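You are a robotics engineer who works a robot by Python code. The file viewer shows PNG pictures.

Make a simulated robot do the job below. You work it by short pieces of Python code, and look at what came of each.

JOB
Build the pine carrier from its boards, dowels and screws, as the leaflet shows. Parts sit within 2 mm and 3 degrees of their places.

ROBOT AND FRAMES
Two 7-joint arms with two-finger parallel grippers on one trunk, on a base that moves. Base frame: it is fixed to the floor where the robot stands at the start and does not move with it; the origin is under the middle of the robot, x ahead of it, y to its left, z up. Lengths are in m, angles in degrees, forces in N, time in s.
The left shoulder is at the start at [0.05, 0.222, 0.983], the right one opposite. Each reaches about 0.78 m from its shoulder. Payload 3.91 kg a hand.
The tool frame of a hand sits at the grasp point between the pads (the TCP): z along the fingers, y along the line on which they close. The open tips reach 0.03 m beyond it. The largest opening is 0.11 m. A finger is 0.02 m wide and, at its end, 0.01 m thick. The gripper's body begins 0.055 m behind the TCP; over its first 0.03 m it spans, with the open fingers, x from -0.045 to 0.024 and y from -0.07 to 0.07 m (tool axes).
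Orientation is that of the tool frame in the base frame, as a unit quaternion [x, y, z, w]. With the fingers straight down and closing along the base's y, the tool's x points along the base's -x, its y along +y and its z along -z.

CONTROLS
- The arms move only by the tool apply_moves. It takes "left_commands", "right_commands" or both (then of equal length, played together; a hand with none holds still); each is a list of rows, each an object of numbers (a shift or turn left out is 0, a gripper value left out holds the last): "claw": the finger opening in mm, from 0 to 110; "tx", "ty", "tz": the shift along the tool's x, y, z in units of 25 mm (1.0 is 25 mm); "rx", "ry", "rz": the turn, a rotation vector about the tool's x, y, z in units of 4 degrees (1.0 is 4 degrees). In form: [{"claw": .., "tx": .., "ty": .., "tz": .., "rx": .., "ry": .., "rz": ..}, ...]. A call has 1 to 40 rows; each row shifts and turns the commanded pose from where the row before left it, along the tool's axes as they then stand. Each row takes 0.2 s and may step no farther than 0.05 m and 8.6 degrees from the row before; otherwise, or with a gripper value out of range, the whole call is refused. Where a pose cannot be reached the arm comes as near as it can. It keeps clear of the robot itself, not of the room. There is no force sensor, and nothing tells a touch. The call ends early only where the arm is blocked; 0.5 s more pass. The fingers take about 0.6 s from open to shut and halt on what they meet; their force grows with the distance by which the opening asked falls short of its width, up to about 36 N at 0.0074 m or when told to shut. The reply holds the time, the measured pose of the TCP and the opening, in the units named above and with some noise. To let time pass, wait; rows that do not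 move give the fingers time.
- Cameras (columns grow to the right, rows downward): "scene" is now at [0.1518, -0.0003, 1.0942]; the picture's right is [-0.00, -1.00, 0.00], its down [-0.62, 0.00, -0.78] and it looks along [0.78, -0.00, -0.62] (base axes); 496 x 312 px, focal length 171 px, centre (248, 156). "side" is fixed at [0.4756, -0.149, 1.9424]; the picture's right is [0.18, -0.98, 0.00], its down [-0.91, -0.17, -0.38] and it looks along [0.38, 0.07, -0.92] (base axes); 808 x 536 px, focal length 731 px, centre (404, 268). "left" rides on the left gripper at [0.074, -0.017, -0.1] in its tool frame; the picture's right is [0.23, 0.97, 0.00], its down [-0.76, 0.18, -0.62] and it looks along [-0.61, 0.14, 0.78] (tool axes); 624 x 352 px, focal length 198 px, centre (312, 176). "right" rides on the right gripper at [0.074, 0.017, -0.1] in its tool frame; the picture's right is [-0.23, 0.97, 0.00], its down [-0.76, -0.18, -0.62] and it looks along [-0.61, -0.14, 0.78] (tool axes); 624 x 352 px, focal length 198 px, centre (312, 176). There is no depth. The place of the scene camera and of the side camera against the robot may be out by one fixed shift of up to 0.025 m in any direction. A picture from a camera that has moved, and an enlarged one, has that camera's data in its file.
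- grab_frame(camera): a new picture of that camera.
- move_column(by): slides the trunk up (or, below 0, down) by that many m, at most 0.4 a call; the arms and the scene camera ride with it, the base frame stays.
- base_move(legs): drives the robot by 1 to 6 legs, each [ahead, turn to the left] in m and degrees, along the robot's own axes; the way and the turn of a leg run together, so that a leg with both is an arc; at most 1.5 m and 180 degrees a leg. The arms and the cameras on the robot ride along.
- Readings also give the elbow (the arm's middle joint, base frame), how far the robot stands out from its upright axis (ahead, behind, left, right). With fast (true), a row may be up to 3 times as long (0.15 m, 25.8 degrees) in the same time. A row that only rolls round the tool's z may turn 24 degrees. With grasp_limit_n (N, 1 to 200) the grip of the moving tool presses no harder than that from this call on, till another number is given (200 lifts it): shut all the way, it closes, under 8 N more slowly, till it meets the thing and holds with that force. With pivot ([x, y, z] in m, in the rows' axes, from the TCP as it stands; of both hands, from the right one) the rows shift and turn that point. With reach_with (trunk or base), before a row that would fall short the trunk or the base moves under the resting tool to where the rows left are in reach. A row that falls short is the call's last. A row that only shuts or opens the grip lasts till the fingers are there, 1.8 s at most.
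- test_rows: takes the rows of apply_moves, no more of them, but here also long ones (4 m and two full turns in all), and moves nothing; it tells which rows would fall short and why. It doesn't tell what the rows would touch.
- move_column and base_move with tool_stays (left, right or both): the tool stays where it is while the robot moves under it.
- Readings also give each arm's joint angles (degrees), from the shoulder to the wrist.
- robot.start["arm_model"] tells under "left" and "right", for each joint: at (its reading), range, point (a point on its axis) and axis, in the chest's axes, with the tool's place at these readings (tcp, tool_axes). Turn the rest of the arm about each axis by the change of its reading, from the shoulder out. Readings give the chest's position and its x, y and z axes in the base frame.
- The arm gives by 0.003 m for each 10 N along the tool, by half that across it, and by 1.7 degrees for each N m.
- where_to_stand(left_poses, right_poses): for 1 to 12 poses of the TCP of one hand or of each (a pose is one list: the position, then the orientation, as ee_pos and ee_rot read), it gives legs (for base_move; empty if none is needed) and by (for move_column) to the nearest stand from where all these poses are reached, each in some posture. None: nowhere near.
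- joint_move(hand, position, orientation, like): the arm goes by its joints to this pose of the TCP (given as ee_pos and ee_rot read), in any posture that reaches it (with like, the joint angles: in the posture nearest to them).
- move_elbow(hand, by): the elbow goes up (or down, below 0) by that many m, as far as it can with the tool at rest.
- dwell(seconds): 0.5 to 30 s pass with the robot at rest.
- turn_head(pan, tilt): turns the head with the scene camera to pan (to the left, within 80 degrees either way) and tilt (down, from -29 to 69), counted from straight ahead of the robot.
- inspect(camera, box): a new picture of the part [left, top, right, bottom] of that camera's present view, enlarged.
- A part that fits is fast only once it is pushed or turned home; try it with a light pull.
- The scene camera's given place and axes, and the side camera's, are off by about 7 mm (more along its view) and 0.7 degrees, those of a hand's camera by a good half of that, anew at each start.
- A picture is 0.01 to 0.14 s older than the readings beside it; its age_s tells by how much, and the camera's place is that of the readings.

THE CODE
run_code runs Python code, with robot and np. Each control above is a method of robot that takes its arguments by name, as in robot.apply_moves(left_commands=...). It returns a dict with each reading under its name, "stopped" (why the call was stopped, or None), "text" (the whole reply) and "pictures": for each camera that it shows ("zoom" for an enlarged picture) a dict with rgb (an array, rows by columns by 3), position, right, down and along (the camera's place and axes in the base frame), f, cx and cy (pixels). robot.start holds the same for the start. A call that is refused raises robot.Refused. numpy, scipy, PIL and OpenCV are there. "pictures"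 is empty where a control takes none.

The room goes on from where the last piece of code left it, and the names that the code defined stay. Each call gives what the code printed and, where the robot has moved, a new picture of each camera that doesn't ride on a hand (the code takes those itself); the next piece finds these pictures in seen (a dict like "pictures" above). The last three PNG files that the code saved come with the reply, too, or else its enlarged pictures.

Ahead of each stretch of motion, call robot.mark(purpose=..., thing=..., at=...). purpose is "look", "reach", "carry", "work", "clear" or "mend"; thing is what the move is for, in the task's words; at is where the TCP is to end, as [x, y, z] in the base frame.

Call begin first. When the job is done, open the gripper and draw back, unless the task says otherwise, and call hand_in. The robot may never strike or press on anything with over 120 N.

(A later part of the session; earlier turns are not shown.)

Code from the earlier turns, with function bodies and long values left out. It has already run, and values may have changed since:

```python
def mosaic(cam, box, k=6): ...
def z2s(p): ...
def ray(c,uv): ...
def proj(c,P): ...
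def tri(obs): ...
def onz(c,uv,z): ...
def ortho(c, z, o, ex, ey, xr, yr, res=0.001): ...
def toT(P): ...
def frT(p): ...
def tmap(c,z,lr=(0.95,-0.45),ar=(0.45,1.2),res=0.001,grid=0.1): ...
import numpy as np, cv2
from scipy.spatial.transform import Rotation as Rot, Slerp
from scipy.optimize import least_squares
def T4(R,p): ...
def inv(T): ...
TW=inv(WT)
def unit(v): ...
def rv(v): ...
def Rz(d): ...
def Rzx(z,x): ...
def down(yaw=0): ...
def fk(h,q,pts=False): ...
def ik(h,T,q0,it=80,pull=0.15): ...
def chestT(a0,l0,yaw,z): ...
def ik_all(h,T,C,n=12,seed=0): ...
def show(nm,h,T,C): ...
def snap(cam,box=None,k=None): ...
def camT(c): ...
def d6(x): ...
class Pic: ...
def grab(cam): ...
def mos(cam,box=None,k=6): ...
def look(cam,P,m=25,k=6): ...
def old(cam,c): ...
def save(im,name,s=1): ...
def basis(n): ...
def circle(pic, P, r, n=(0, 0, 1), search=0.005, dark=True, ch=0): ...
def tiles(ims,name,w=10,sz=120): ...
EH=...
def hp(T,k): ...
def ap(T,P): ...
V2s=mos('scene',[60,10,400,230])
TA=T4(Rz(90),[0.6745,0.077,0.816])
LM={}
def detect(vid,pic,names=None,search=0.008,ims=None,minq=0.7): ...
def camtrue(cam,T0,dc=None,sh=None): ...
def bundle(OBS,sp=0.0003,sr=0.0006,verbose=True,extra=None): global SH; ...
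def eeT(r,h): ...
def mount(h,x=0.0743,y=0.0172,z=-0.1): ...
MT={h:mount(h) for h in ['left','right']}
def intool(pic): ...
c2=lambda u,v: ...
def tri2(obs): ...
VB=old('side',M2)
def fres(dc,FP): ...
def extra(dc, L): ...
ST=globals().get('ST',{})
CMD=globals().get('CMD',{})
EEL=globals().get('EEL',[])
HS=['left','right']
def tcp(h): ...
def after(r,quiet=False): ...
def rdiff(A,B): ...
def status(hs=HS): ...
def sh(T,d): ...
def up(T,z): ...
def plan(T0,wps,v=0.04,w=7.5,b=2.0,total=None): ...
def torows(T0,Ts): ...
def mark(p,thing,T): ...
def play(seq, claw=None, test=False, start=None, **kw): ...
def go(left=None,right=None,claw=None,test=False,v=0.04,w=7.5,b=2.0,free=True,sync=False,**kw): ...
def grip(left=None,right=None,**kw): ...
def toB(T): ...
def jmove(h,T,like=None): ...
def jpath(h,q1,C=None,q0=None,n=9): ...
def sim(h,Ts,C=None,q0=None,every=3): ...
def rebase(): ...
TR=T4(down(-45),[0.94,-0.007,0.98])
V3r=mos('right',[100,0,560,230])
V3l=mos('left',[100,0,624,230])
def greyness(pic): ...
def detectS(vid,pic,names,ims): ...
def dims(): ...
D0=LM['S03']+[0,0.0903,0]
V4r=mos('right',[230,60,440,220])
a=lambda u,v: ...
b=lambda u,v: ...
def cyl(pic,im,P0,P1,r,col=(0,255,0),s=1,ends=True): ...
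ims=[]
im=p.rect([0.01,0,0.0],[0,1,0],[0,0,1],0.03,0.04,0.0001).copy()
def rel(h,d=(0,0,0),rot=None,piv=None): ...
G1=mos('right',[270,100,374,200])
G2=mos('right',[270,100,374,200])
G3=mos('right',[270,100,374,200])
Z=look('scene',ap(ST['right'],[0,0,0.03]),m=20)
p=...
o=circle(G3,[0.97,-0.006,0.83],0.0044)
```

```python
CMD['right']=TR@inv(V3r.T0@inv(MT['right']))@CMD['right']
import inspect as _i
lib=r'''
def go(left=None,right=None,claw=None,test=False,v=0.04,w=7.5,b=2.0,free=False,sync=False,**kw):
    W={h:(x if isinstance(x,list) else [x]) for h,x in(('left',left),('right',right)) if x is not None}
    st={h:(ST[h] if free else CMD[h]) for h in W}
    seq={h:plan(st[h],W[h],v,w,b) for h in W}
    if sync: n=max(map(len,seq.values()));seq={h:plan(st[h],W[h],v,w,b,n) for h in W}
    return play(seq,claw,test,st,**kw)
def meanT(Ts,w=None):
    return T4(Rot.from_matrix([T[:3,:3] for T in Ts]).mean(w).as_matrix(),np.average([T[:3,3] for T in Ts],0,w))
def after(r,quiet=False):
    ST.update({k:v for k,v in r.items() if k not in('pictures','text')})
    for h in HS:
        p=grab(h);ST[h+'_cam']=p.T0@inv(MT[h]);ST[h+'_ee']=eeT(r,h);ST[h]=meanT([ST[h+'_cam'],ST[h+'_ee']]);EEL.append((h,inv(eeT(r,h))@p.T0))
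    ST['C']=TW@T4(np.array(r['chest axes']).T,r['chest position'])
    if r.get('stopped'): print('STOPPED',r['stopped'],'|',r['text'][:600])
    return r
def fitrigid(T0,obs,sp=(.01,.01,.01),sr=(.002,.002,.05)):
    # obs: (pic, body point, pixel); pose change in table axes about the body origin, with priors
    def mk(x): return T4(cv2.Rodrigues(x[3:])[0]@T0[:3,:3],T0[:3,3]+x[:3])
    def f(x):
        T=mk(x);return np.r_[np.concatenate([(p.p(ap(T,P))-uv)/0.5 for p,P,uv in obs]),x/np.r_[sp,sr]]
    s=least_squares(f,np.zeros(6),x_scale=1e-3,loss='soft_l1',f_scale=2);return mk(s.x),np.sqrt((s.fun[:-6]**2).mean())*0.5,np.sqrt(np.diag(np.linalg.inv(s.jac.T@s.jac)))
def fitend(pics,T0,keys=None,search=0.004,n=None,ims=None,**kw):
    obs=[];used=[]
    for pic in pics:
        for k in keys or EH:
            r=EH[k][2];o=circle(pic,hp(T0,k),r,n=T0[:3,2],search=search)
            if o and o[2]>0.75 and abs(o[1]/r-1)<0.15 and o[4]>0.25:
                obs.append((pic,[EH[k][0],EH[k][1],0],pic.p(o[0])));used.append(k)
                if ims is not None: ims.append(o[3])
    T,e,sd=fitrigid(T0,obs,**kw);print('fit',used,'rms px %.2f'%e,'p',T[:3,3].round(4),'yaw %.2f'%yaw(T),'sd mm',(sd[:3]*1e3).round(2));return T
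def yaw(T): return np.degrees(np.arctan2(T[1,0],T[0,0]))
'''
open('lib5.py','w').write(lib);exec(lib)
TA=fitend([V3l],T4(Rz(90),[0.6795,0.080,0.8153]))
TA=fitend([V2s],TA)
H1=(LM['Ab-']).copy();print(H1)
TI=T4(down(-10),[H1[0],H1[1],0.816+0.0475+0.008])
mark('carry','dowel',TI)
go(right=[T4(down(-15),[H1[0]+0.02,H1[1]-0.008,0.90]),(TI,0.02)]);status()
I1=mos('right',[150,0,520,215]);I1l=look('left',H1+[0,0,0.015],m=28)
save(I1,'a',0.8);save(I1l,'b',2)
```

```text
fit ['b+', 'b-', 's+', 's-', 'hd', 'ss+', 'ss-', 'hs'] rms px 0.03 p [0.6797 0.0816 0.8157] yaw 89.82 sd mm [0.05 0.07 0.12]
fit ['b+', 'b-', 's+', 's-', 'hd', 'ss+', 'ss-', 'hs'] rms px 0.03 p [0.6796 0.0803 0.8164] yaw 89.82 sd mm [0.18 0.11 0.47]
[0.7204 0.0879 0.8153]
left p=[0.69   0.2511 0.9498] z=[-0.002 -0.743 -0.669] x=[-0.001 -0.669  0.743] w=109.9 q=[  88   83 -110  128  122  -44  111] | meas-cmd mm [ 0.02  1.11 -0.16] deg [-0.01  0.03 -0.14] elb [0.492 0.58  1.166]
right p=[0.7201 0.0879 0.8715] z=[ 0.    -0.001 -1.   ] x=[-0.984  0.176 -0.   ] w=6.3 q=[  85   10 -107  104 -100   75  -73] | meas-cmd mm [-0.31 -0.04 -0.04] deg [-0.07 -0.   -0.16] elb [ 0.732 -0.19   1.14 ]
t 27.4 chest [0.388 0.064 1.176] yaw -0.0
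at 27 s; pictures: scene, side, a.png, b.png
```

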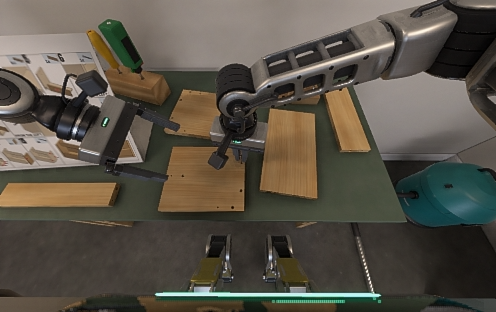

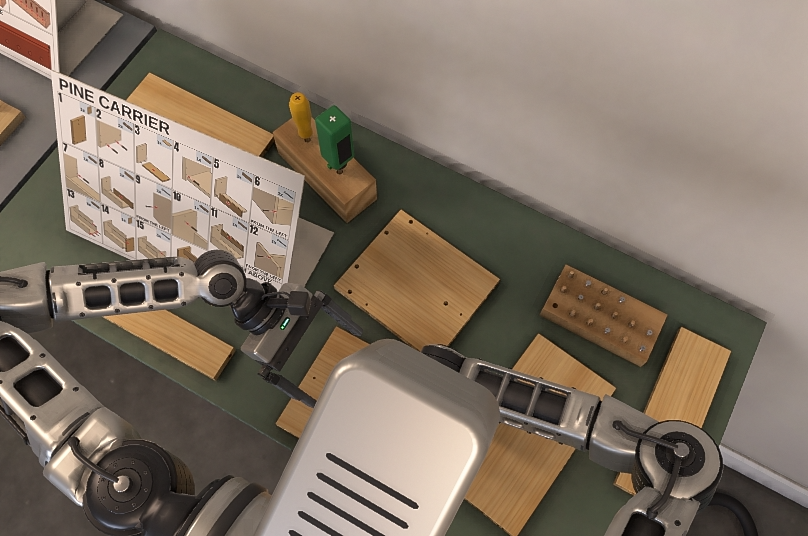

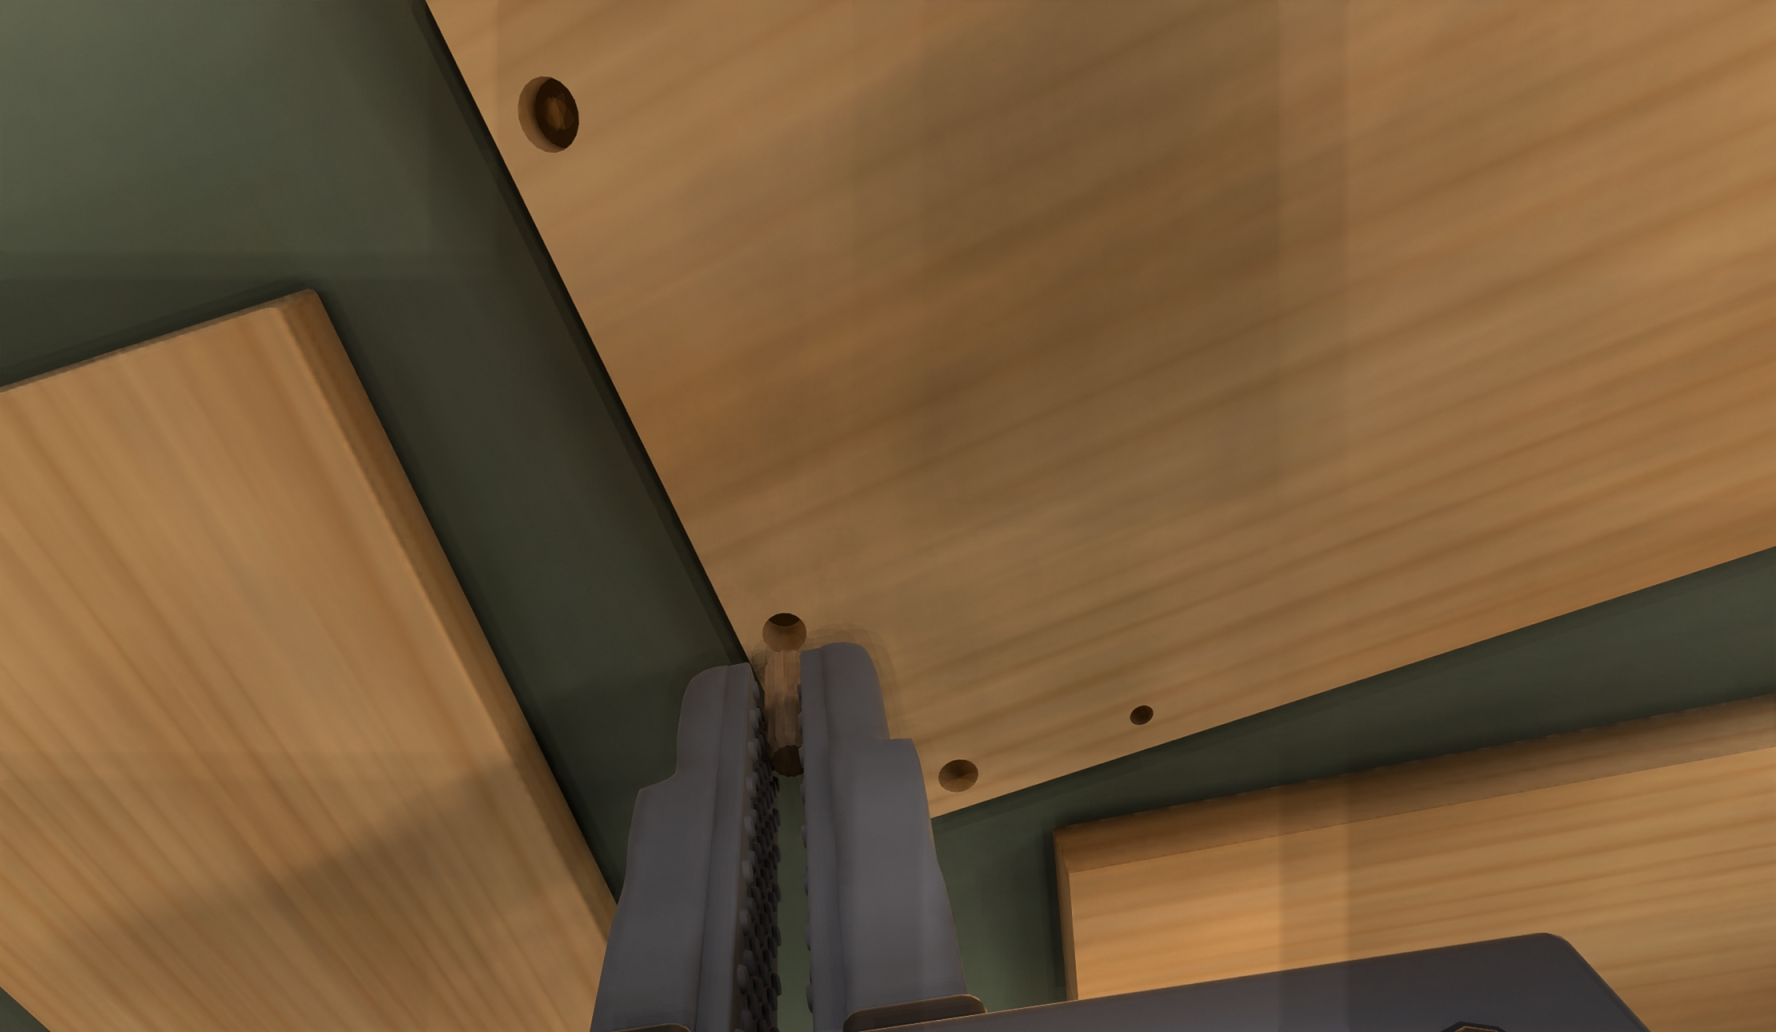

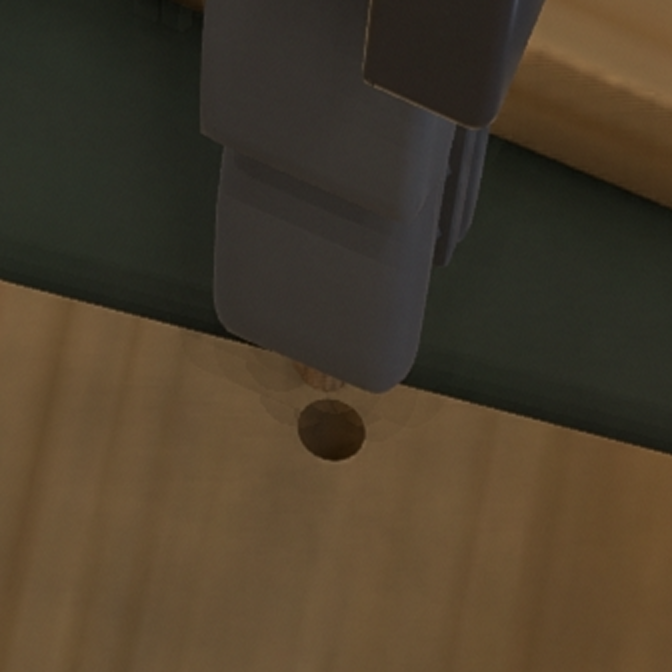

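```python
def cmdpic(p,T=None):
    p.T0=(CMD[p.cam] if T is None else T)@MT[p.cam];return p
cmdpic(I1)
TA1=fitend([I1],TA,keys=['b+','b-','s-','ss-'],sr=(.003,.003,.05))
print('hole',hp(TA1,'b-'),'in tool',ap(inv(CMD['right']),hp(TA1,'b-'))*1e3, rdiff(TA1,TA))
def crop(p,P,w,h,s=4,draw=None,gain=1):
    u=p.p(P);x0=int(u[0]-w/2);y0=int(u[1]-h/2)
    import copy;q=copy.copy(p);M=np.array([[s,0,-x0*s+0.5*s-0.5],[0,s,-y0*s+0.5*s-0.5]],float)
    q.rgb=cv2.warpAffine(p.rgb,M,(int(w*s),int(h*s)),flags=cv2.INTER_CUBIC);q.f=p.f*s;q.cx=(p.cx-x0)*s;q.cy=(p.cy-y0)*s
    if gain!=1: q.rgb=np.clip(q.rgb.astype(np.float32)*gain,0,255).astype(np.uint8)
    return q
def ring(q,P,n,r,col=(0,255,0),N=24,sz=1.3):
    ex,ey=basis(n);an=np.linspace(0,2*np.pi,N,endpoint=False)
    for u in q.p(np.asarray(P)+r*(np.outer(np.cos(an),ex)+np.outer(np.sin(an),ey))): cv2.circle(q.rgb,(int(u[0]*16-8),int(u[1]*16-8)),int(sz*16),col,-1,cv2.LINE_AA,4)
def dowel(q,top,ax,L=0.03):
    top=np.array(top,float);ax=unit(ax)
    ring(q,top,ax,0.003,(255,0,0));ring(q,top+ax*0.0015,ax,0.004);ring(q,top+ax*(L-0.0015),ax,0.004);ring(q,top+ax*L,ax,0.003,(255,0,0))
ims=[]
for p in [G3,I1,G1]:
    q=crop(intool(p),[0,0,0.035],110,220,4,gain=1.4);dowel(q,[0,0,0.0175],[0,0,1]);ims.append(q.rgb)
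save(np.hstack(ims),'a')
TAl=fitend([I1l],TA,keys=['b-'],sp=(.01,.01,1e-5),sr=(1e-5,)*3)
q=crop(I1l,hp(TAl,'b-')+[0,0,0.012],160,160,5,gain=1.8);off=hp(TAl,'b-')-hp(TA1,'b-');dowel(q,ap(CMD['right'],[0,0,0.0175])+off,[0,0,-1]);save(q,'b')
```

```text
fit ['b+', 'b-', 's-', 'ss-'] rms px 0.09 p [0.6793 0.0798 0.8157] yaw 90.13 sd mm [0.04 0.05 0.19]
hole [0.7193 0.0879 0.8157] in tool [ 1.0807 -0.2534 55.784 ] [ 0.0628 -0.0076  0.3119]
fit ['b-'] rms px 0.00 p [0.6797 0.0819 0.8164] yaw 89.82 sd mm [0.11 0.13 0.01]
at 27 s; pictures: a.png, b.png
```

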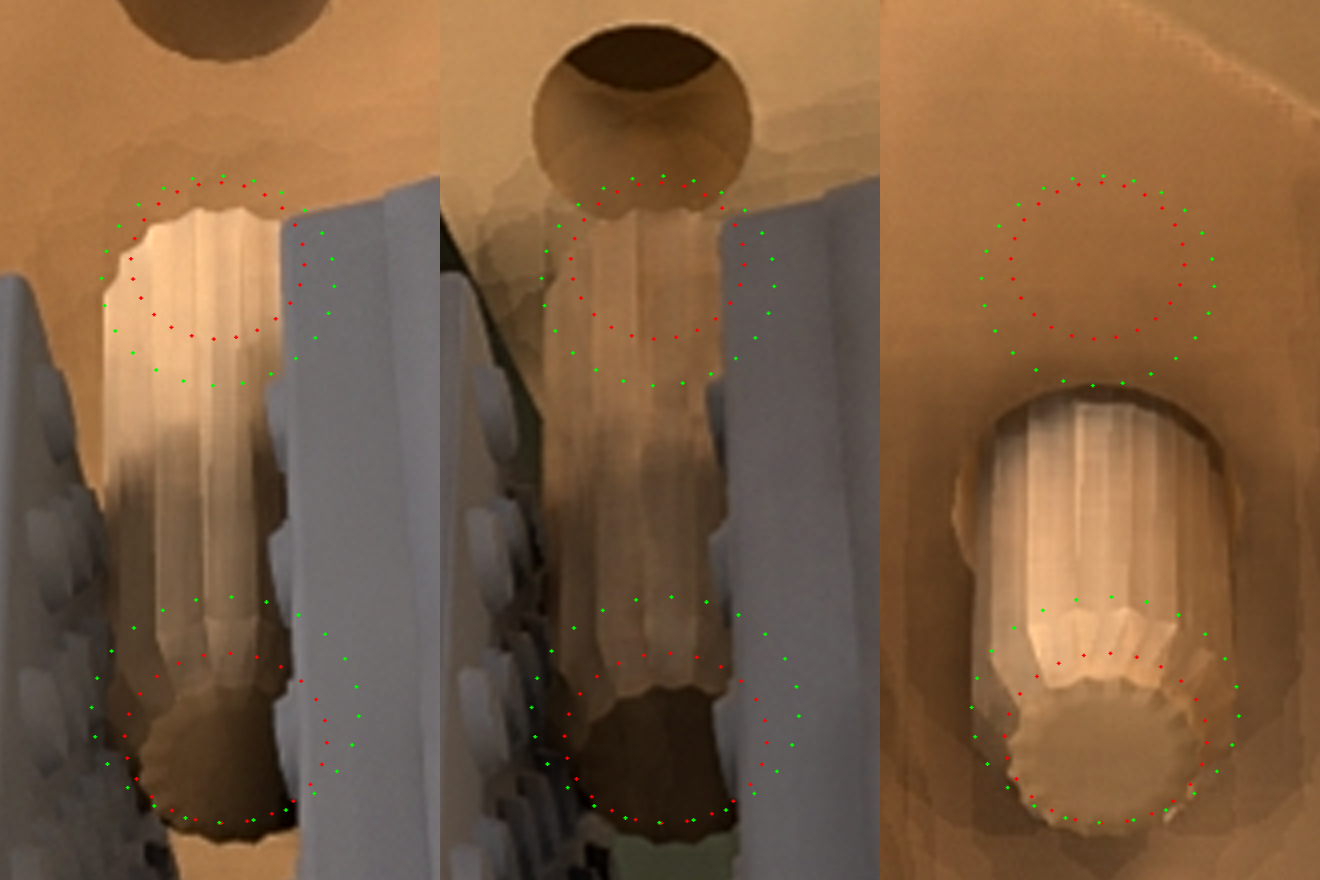

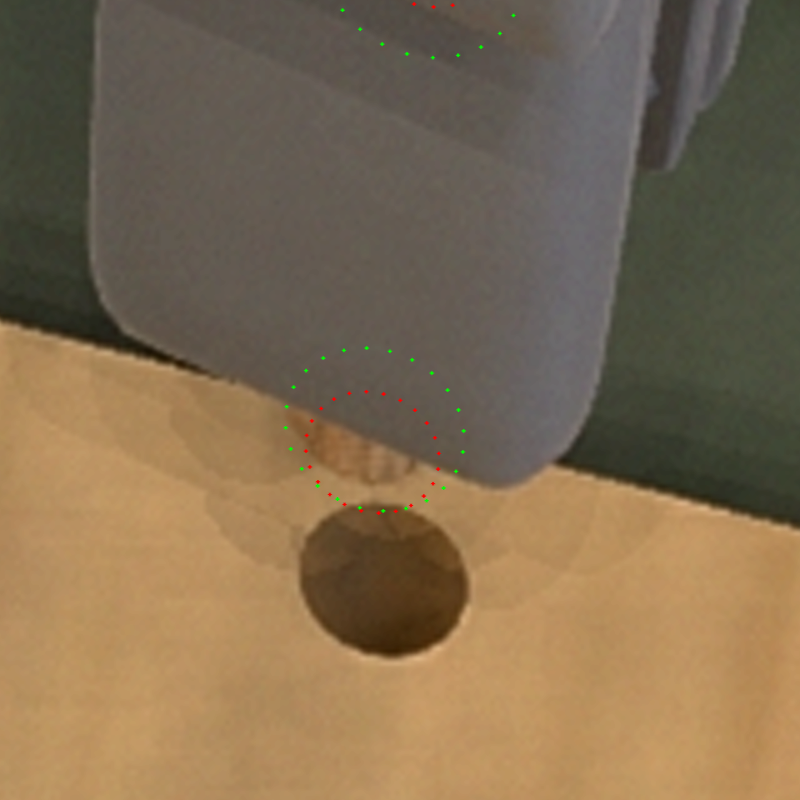

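```python
def tl(h,d): return CMD[h]@T4(np.eye(3),d)
T1=tl('right',[0.0013,-0.00025,0.005]);T2=up(T1,-0.010)
mark('carry','dowel',T2)
go(right=[(T1,0.005),(T2,0.004)],b=1.5);status(['right'])
def seeA(keys,box=[150,0,520,215],T=None,h='right'):
    p=cmdpic(mos(h,box));Tn=fitend([p],TA1 if T is None else T,keys=keys,search=0.008,sr=(.003,.003,.05));return p,Tn
I2,Tn=seeA(['b+','s-','ss-']);print('board moved against command by',(hp(Tn,'b-')-hp(TA1,'b-'))*1e3)
I2l=look('left',H1+[0,0,0.015],m=28)
q=crop(intool(I2),[0,0,0.035],110,220,4,gain=1.4);dowel(q,[0,0,0.016],[0,0,1])
save(np.hstack([q.rgb,crop(I2l,H1+[0,0,0.01],176,176,5,gain=1.8).rgb]),'a')
```

```text
right p=[0.7195 0.0866 0.8585] z=[-0.002 -0.001 -1.   ] x=[-0.984  0.176  0.002] w=6.3 q=[  83    9 -108  103 -101   74  -73] | meas-cmd mm [ 0.48 -1.26  1.97] deg [-0.08  0.13 -0.14] elb [ 0.732 -0.187  1.137]
t 28.9 chest [0.387 0.064 1.176] yaw -0.0
fit ['b+', 's-', 'ss-'] rms px 0.05 p [0.6793 0.0799 0.8144] yaw 90.01 sd mm [0.04 0.06 0.25]
board moved against command by [ 0.0474  0.0688 -1.3103]
at 29 s; pictures: scene, side, a.png
```

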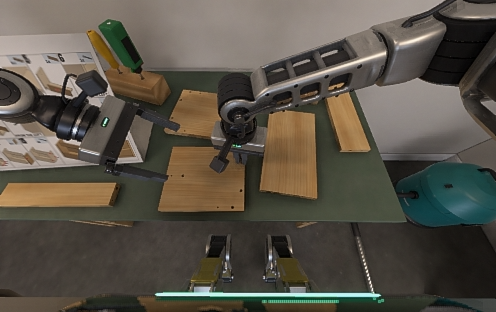

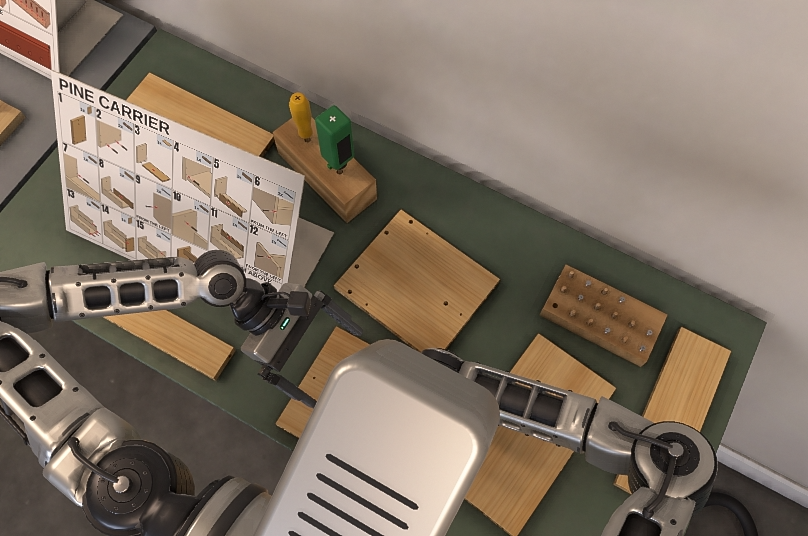

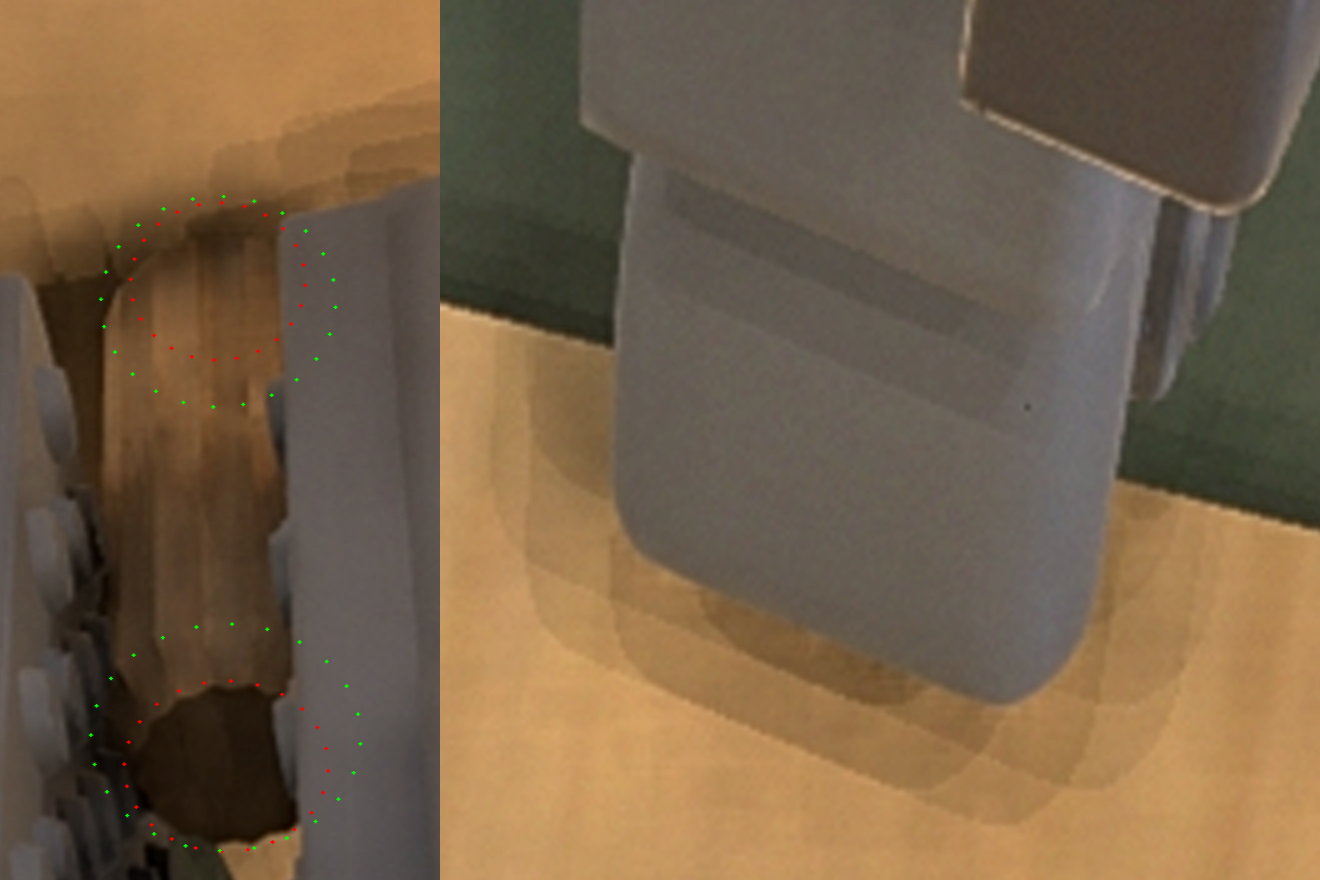

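```python
mark('work','dowel',up(CMD['right'],-0.010))
go(right=up(CMD['right'],-0.011),v=0.004,b=1.5);status(['right'])
I3,Tn=seeA(['b+','s-','ss-']);print('board moved against command by',(hp(Tn,'b-')-hp(TA1,'b-'))*1e3,'surface in tool',ap(inv(CMD['right']),hp(Tn,'b-'))*1e3)
q=crop(intool(I3),[0,0,0.035],110,220,4,gain=1.4);dowel(q,[0,0,0.016],[0,0,1]);save(q,'a')
```

```text
right p=[0.7205 0.088  0.8536] z=[ 0.002 -0.003 -1.   ] x=[-0.984  0.179 -0.002] w=6.3 q=[  83    9 -108  103 -102   73  -73] | meas-cmd mm [1.48 0.09 8.14] deg [-0.19 -0.1  -0.32] elb [ 0.732 -0.189  1.13 ]
t 30.1 chest [0.387 0.063 1.176] yaw -0.0
fit ['b+', 's-', 'ss-'] rms px 0.14 p [0.6793 0.08   0.8087] yaw 90.12 sd mm [0.04 0.06 0.25]
board moved against command by [-0.0167  0.1798 -7.0463] surface in tool [-0.1716  0.1708 36.8303]
at 30 s; pictures: scene, side, a.png
```

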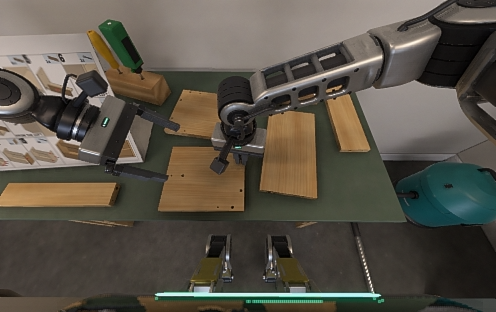

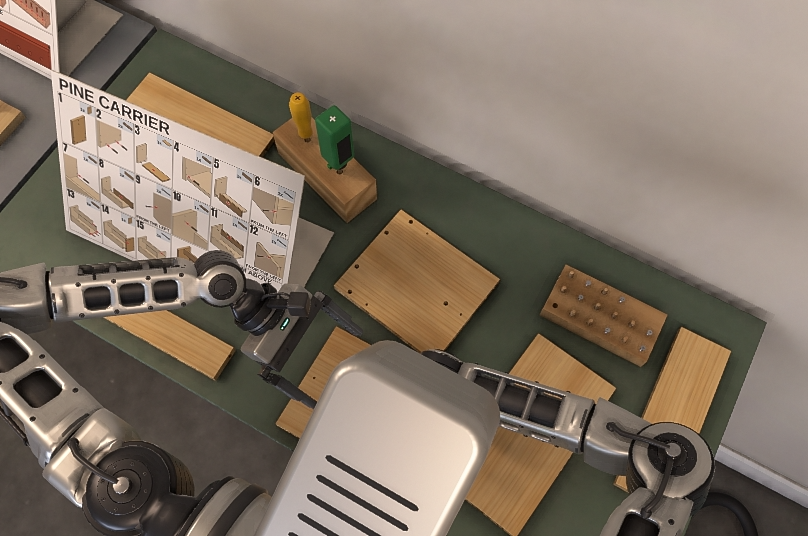

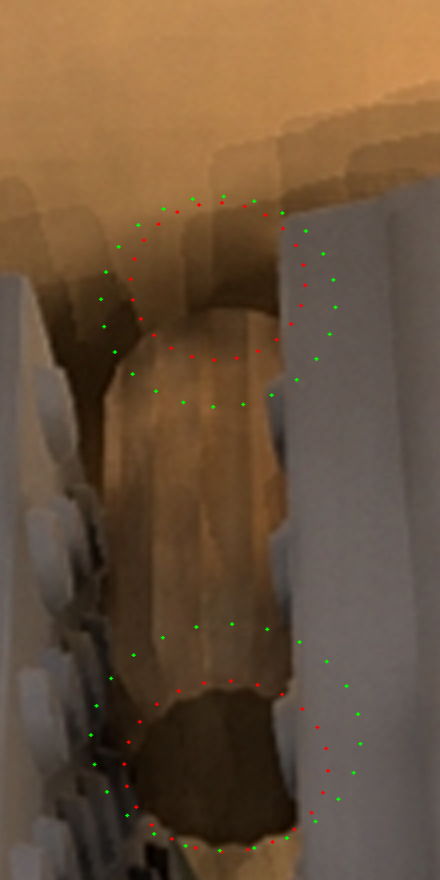

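```python
go(right=up(CMD['right'],-0.005),v=0.003,b=1.5);status(['right'])
I4,Tn=seeA(['b+','s-','ss-']);print('board moved against command by',(hp(Tn,'b-')-hp(TA1,'b-'))*1e3,'surface in tool',ap(inv(CMD['right']),hp(Tn,'b-'))*1e3)
q=crop(intool(I4),[0,0,0.035],110,220,4,gain=1.4);dowel(q,[0,0,0.016],[0,0,1])
q2=crop(I1,hp(TA1,'b+'),176,176,5,gain=1.6)
for d,c in [(0,(0,255,0)),(0.005,(255,255,0)),(0.010,(255,0,0)),(0.012,(0,0,255))]: ring(q2,hp(TA1,'b+')-[0,0,d],[0,0,1],0.004,c)
save(np.hstack([q.rgb,q2.rgb]),'a')
```

```text
right p=[0.7197 0.0872 0.8485] z=[ 0.004 -0.004 -1.   ] x=[-0.984  0.179 -0.005] w=6.2 q=[  82    9 -109  102 -102   73  -73] | meas-cmd mm [ 0.64 -0.66  8.02] deg [-0.21 -0.23 -0.32] elb [ 0.732 -0.187  1.13 ]
t 31.1 chest [0.386 0.063 1.176] yaw -0.0
fit ['b+', 's-', 'ss-'] rms px 0.17 p [0.6791 0.08   0.8077] yaw 90.11 sd mm [0.04 0.06 0.25]
board moved against command by [-0.1906  0.1743 -7.9859] surface in tool [-0.0014  0.1351 32.7699]
at 31 s; pictures: scene, side, a.png
```

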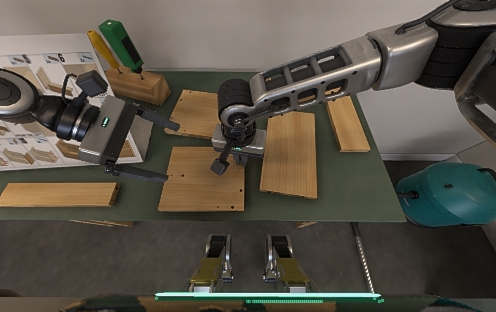

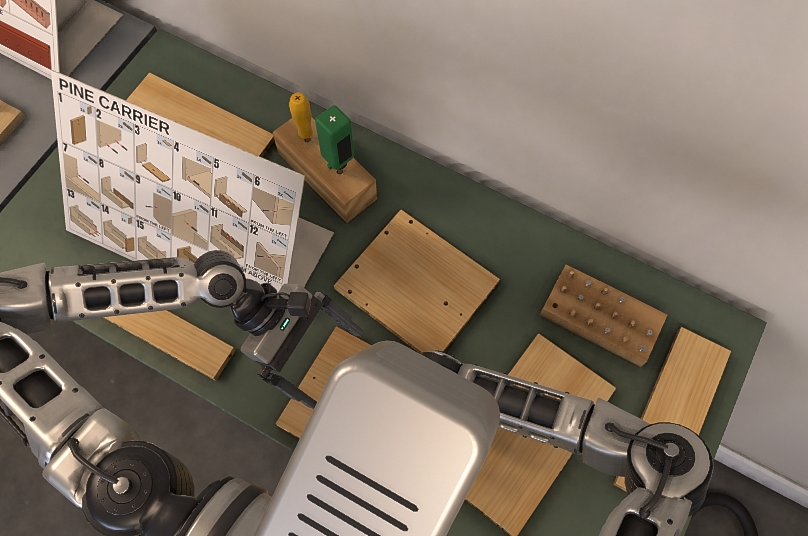

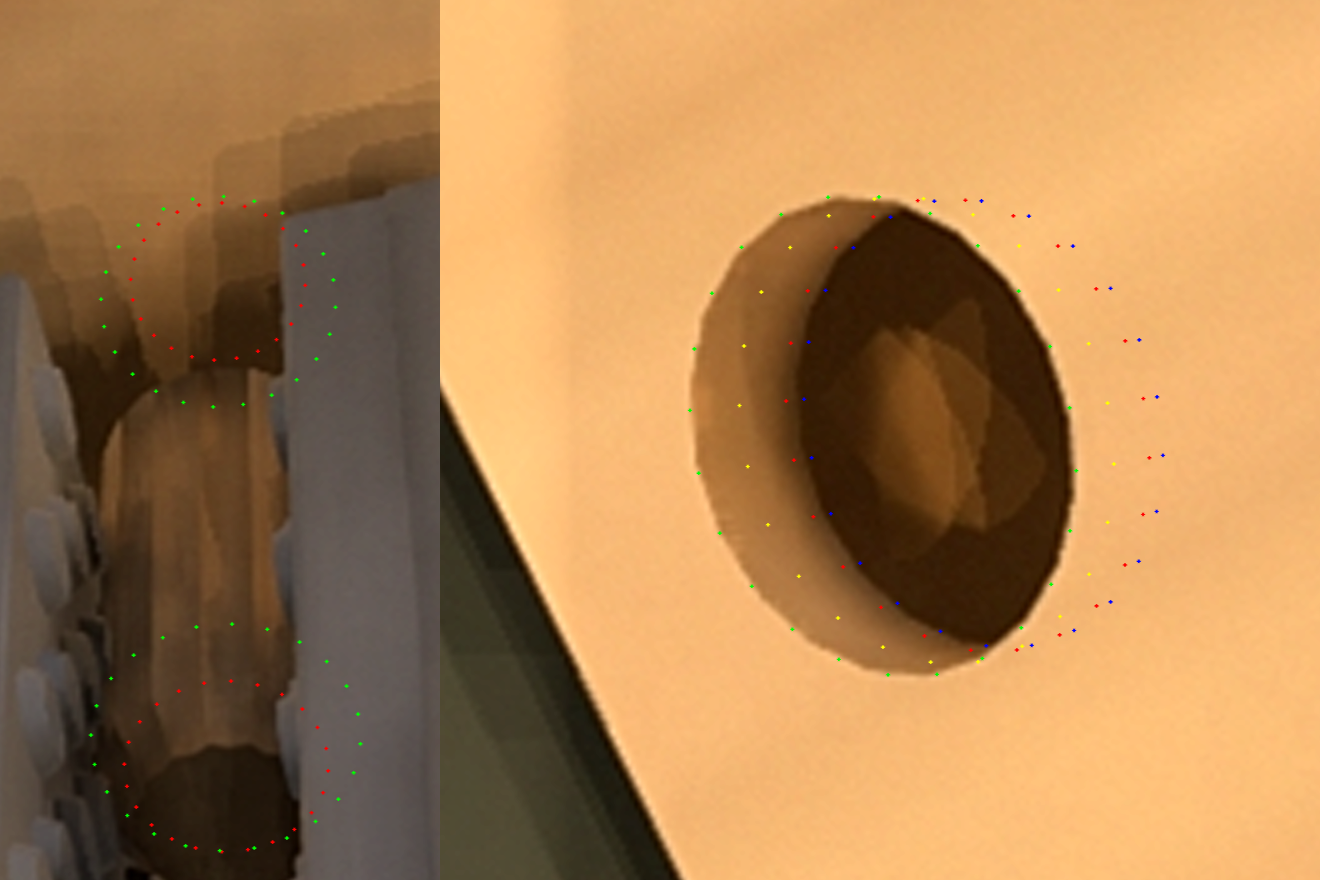

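```python
PL0=look('left',[hp(TA,'b+'),hp(TA,'s-'),hp(TA,'ss+')],m=10)
mark('work','dowel',up(CMD['right'],0.010))
go(right=up(CMD['right'],0.0105),v=0.005,b=1.5);status(['right'])
I5,Tn=seeA(['b+','s-','ss-']);print('board moved against command by',(hp(Tn,'b-')-hp(TA1,'b-'))*1e3,'surface in tool',ap(inv(CMD['right']),hp(Tn,'b-'))*1e3,rdiff(Tn,TA1))
PL1=look('left',[hp(TA,'b+'),hp(TA,'s-'),hp(TA,'ss+')],m=10)
for p in [PL0,PL1]: print(rdiff(fitend([p],TA,keys=['b+','s+','ss+','s-','ss-'],sr=(.03,.03,.05)),TA))
q=crop(intool(I5),[0,0,0.025],110,220,4,gain=1.4);dowel(q,[0,0,0.013],[0,0,1]);save(q,'a')
```

```text
right p=[0.7194 0.0885 0.8491] z=[ 0.001 -0.004 -1.   ] x=[-0.984  0.177 -0.002] w=6.6 q=[  82    9 -108  102 -102   73  -73] | meas-cmd mm [ 0.39  0.62 -1.87] deg [-0.24 -0.07 -0.18] elb [ 0.733 -0.185  1.126]
t 32.2 chest [0.388 0.066 1.174] yaw -0.0
fit ['b+', 's-', 'ss-'] rms px 0.03 p [0.6796 0.0798 0.8191] yaw 90.17 sd mm [0.04 0.06 0.25]
board moved against command by [0.3565 0.0796 3.3732] surface in tool [-0.5566  0.1369 31.9107] [0.0135 0.0026 0.0348]
fit ['b+', 's+', 'ss+', 's-', 'ss-'] rms px 0.02 p [0.6794 0.082  0.8154] yaw 89.76 sd mm [0.06 0.13 0.24]
[ 0.0407 -0.0224 -0.0589]
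fit ['b+', 's+', 'ss+', 's-', 'ss-'] rms px 0.01 p [0.6806 0.0811 0.8179] yaw 89.92 sd mm [0.06 0.14 0.24]
[-0.1873 -0.1276  0.097 ]
at 32 s; pictures: scene, side, a.png
```

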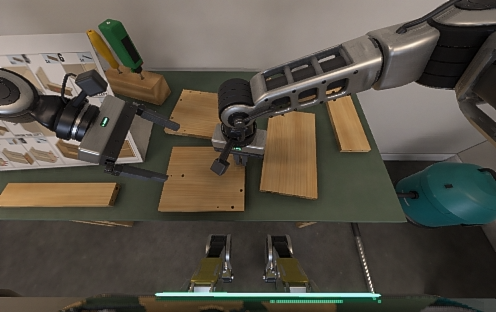

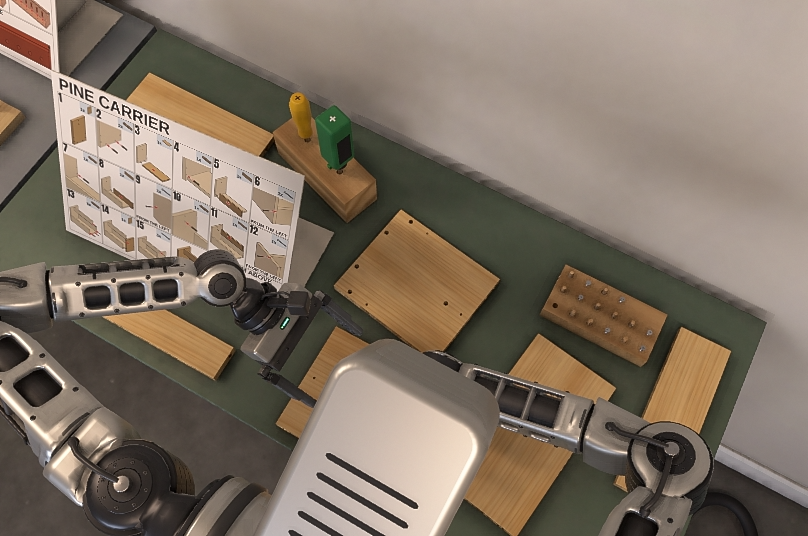

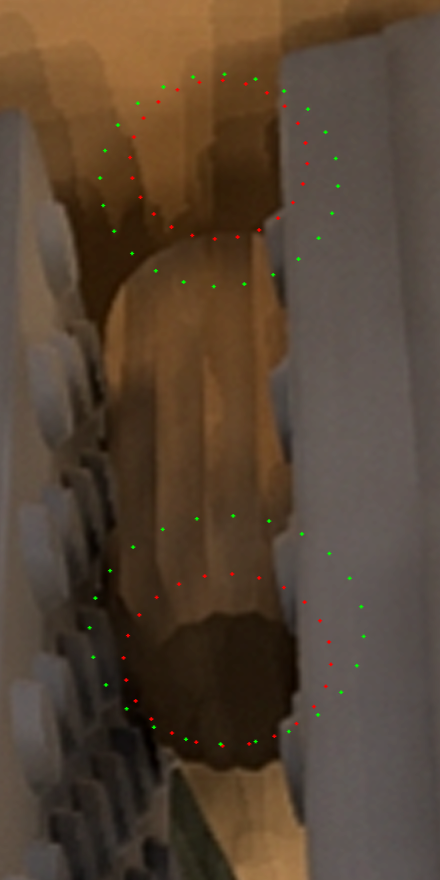

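```python
go(right=up(CMD['right'],-0.0028),v=0.005,b=1)
grip(right=14)
mark('work','dowel',up(CMD['right'],0.022))
go(right=up(CMD['right'],0.024),v=0.015,b=1.5);status(['right'])
I6,Tn=seeA(['b+','s-','ss-']);print('board moved against command by',(hp(Tn,'b-')-hp(TA1,'b-'))*1e3,'surface in tool',ap(inv(CMD['right']),hp(Tn,'b-'))*1e3,rdiff(Tn,TA1))
PL2=look('left',[hp(TA,'b+'),hp(TA,'s-'),hp(TA,'ss+'),hp(TA,'b-')+[0,0,0.025]],m=10)
Tl_=fitend([PL2],TA,keys=['b+','s+','ss+','s-','ss-'])
q=crop(I6,hp(Tn,'b-')+[0,0,0.01],110,176,5,gain=1.4);dowel(q,hp(Tn,'b-')+[0,0,0.02],[0,0,-1],L=0.0215)
q2=crop(PL2,hp(Tl_,'b-')+[0,0,0.01],80,110,8,gain=1.4);dowel(q2,hp(Tl_,'b-')+[0,0,0.02],[0,0,-1],L=0.0215)
save(np.hstack([q.rgb,q2.rgb]),'a')
```

```text
right p=[0.7193 0.0875 0.8727] z=[ 0.     0.001 -1.   ] x=[-0.984  0.178 -0.   ] w=14.4 q=[  85   10 -106  104 -100   75  -73] | meas-cmd mm [ 0.28 -0.42  0.49] deg [ 0.04 -0.01 -0.23] elb [ 0.735 -0.19   1.142]
t 34.4 chest [0.388 0.065 1.174] yaw -0.0
fit ['b+', 'ss-'] rms px 0.00 p [0.68   0.0796 0.8169] yaw 90.22 sd mm [0.04 0.06 0.29]
board moved against command by [ 0.6846 -0.154   1.2204] surface in tool [-0.9203 -0.0362 55.2635] [ 0.0003 -0.0004  0.0815]
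fit ['b+', 's+', 'ss+', 's-', 'ss-'] rms px 0.07 p [0.6809 0.0811 0.8167] yaw 89.95 sd mm [0.06 0.12 0.18]
at 34 s; pictures: scene, side, a.png
```

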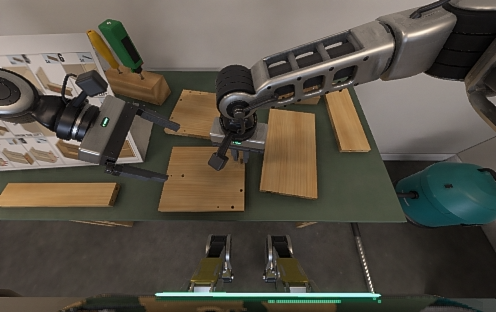

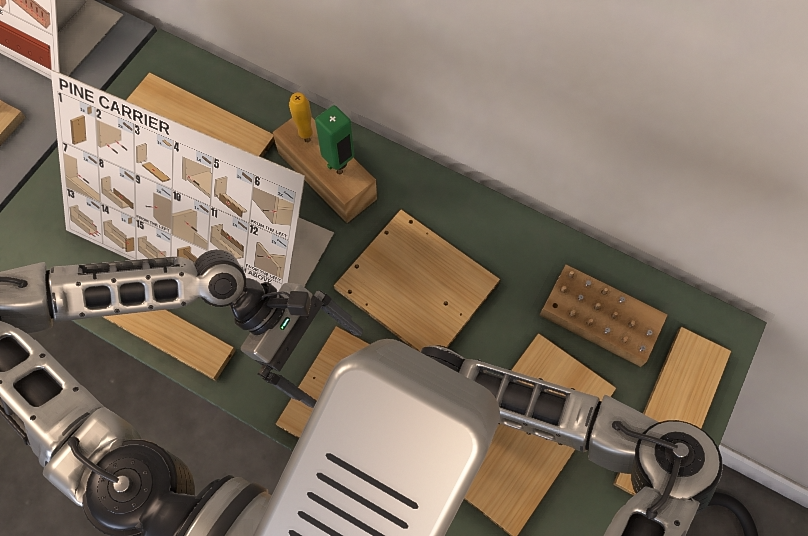

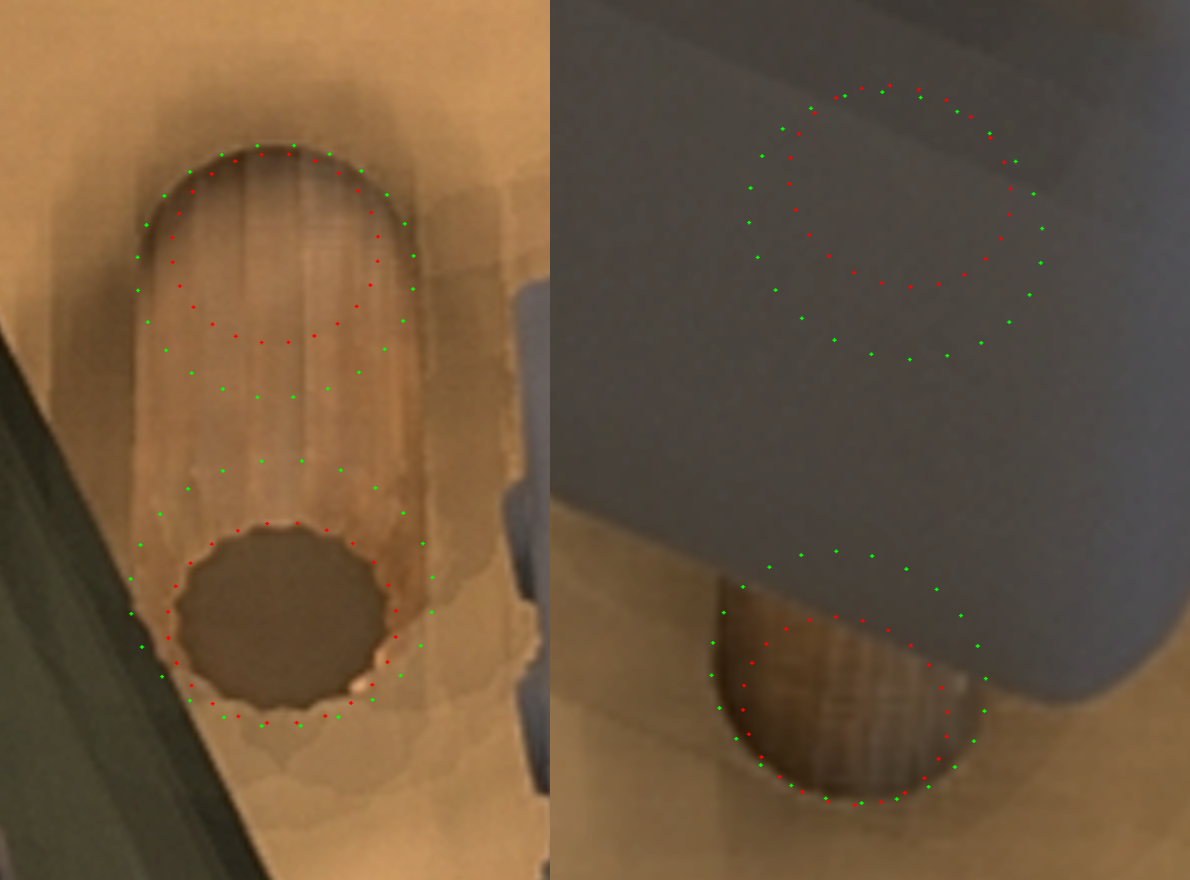

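```python
grip(right=0)
T0_=tl('right',[-0.0009,0,0])
mark('work','dowel',up(T0_,-0.006))
go(right=[(up(T0_,-0.004),0.004),(up(T0_,-0.0195),0.006)],b=1.5);status(['right'])
I7,Tn7=seeA(['b+','s-','ss-']);print('surface in tool',ap(inv(CMD['right']),hp(Tn7,'b-'))*1e3)
mark('clear','dowel',up(T0_,0.0))
go(right=[up(T0_,0.004)],v=0.012,b=1.5,claw={'right':{2:18}});status(['right'])
I8,Tn=seeA(['b+','s-','ss-']);print('surface in tool',ap(inv(CMD['right']),hp(Tn,'b-'))*1e3)
q=crop(I8,hp(Tn,'b-')+[0,0,0.01],110,176,5,gain=1.4);dowel(q,hp(Tn,'b-')+[0,0,0.02],[0,0,-1],L=0.0215);save(q,'a')
```

```text
right p=[0.7198 0.0874 0.8646] z=[ 0.008  0.    -1.   ] x=[-0.984  0.176 -0.007] w=0.1 q=[  84    9 -107  104 -101   74  -73] | meas-cmd mm [-0.14 -0.36 11.92] deg [ 0.02 -0.43 -0.16] elb [ 0.732 -0.191  1.137]
t 36.4 chest [0.386 0.064 1.176] yaw -0.1
fit ['b+', 's-', 'ss-'] rms px 0.06 p [0.6805 0.0796 0.8045] yaw 90.25 sd mm [0.04 0.06 0.25]
surface in tool [-0.4713  0.122  48.1905]
right p=[0.7208 0.0873 0.8745] z=[-0.003 -0.001 -1.   ] x=[-0.984  0.178  0.003] w=18.2 q=[  85   10 -106  104  -99   75  -73] | meas-cmd mm [ 0.87 -0.42 -1.74] deg [-0.07  0.17 -0.23] elb [ 0.733 -0.188  1.141]
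t 37.6 chest [0.389 0.064 1.176] yaw -0.0
fit ['b+', 'ss-'] rms px 0.00 p [0.6797 0.0796 0.8178] yaw 90.17 sd mm [0.04 0.06 0.28]
surface in tool [ 0.3031 -0.0445 58.37  ]
at 38 s; pictures: scene, side, a.png
```

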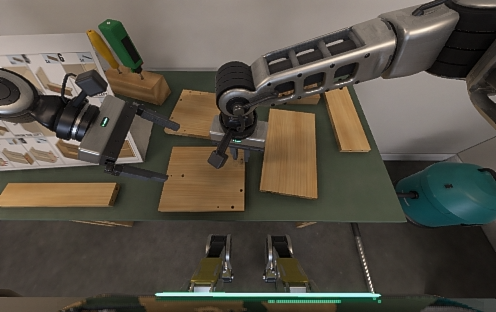

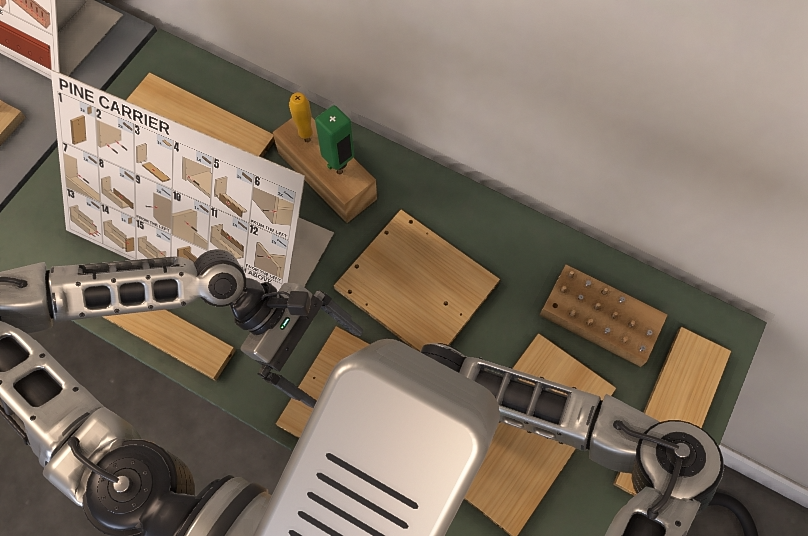

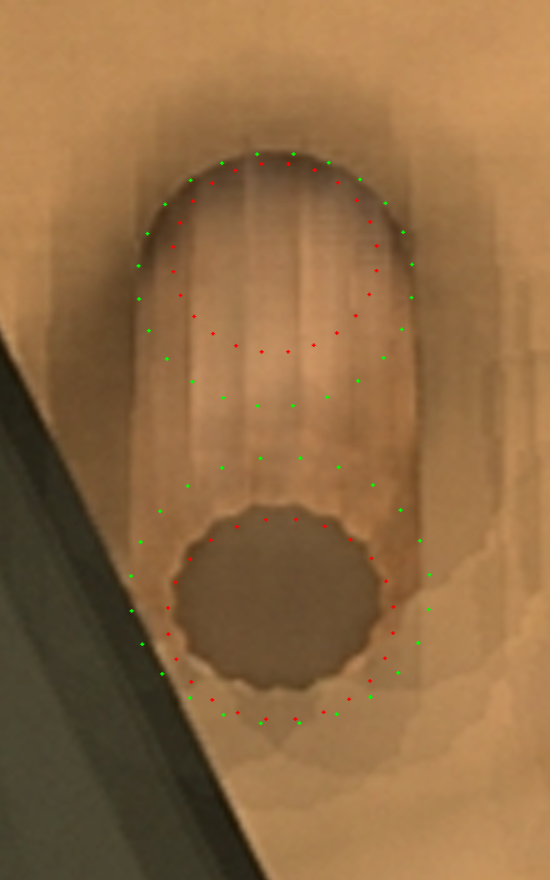

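```python
lib=r'''
def grid(i,j,z=0.846): return np.array([0.9703+0.03*i-0.00015*j,-0.0058-0.03*j-0.0002*i,z])
def pick_dowel(i,j,yw=-45,via=[],deep=0.0125,h='right'):
    D=grid(i,j);TG=T4(down(yw),D+[0,0,0.03-deep]);mark('reach','dowel',TG)
    go(**{h:via+[up(TG,0.045),(up(TG,0.022),0.02),(TG,0.010)]},claw={h:18});status([h])
    e=ST[h][:3,3]-CMD[h][:3,3];g=mos(h,[270,100,374,200])
    grip(**{h:0});print('width',ST[h+'_gripper_width'])
    return TG,g,e
def topdisc(p,z,r=0.0028):
    q=intool(p);o=circle(q,[0,0,z],r,n=(0,0,-1),search=0.002)
    return o
'''
open('lib6.py','w').write(lib);exec(lib)
TA=Tn.copy();TA[2,3]=0.8165
TG,g,e=pick_dowel(0,1,via=[up(CMD['right'],0.025)])
H=hp(TA,'b+');TI=T4(down(-10),[H[0],H[1],0.8165+0.0475+0.008]);mark('carry','dowel',TI)
go(right=[(up(TG,0.03),0.015),(up(TG,0.045),0.02),T4(down(-12),[H[0]+0.02,H[1]-0.008,0.903]),(TI,0.015)]);status(['right'])
I1=cmdpic(mos('right',[150,0,560,215]));TA1=fitend([I1],TA,keys=['b+','s+','ss+','s-','ss-','hd'],sr=(.003,.003,.05))
print('hole in tool',ap(inv(CMD['right']),hp(TA1,'b+'))*1e3)
o=topdisc(I1,0.0175);print(o[:3])
ims=[]
for p in [g,I1]:
    q=crop(intool(p),[0,0,0.035],110,220,4,gain=1.4);dowel(q,[0,0,0.0175],[0,0,1]);ims.append(q.rgb)
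save(np.hstack(ims+[cv2.resize(o[3],(880,880))]),'a')
```

```text
right p=[ 0.9708 -0.0361  0.8631] z=[-0.001  0.002 -1.   ] x=[-0.71   0.705  0.003] w=18.2 q=[  80    8 -100   43  -88   76 -100] | meas-cmd mm [ 0.62 -0.26 -0.39] deg [0.13 0.07 0.21] elb [ 0.729 -0.183  1.124]
t 40.4 chest [0.388 0.064 1.176] yaw -0.0
width 0.0063
right p=[0.6395 0.0888 0.8705] z=[-0.003 -0.003 -1.   ] x=[-0.985  0.17   0.002] w=6.3 q=[  85    6 -109  118 -103   75  -56] | meas-cmd mm [-0.11  1.26 -1.46] deg [-0.2   0.14  0.18] elb [ 0.732 -0.169  1.14 ]
t 44.7 chest [0.389 0.063 1.17 ] yaw -0.0
fit ['s+', 'ss+', 'hd'] rms px 0.12 p [0.6809 0.0796 0.8171] yaw 90.09 sd mm [0.09 0.06 0.42]
hole in tool [-1.2288  0.2249 54.9426]
(array([ 0.0002, -0.0006,  0.0175]), np.float64(0.0029739781677198293), np.float64(0.3333333333333333))
at 45 s; pictures: scene, side, a.png
```

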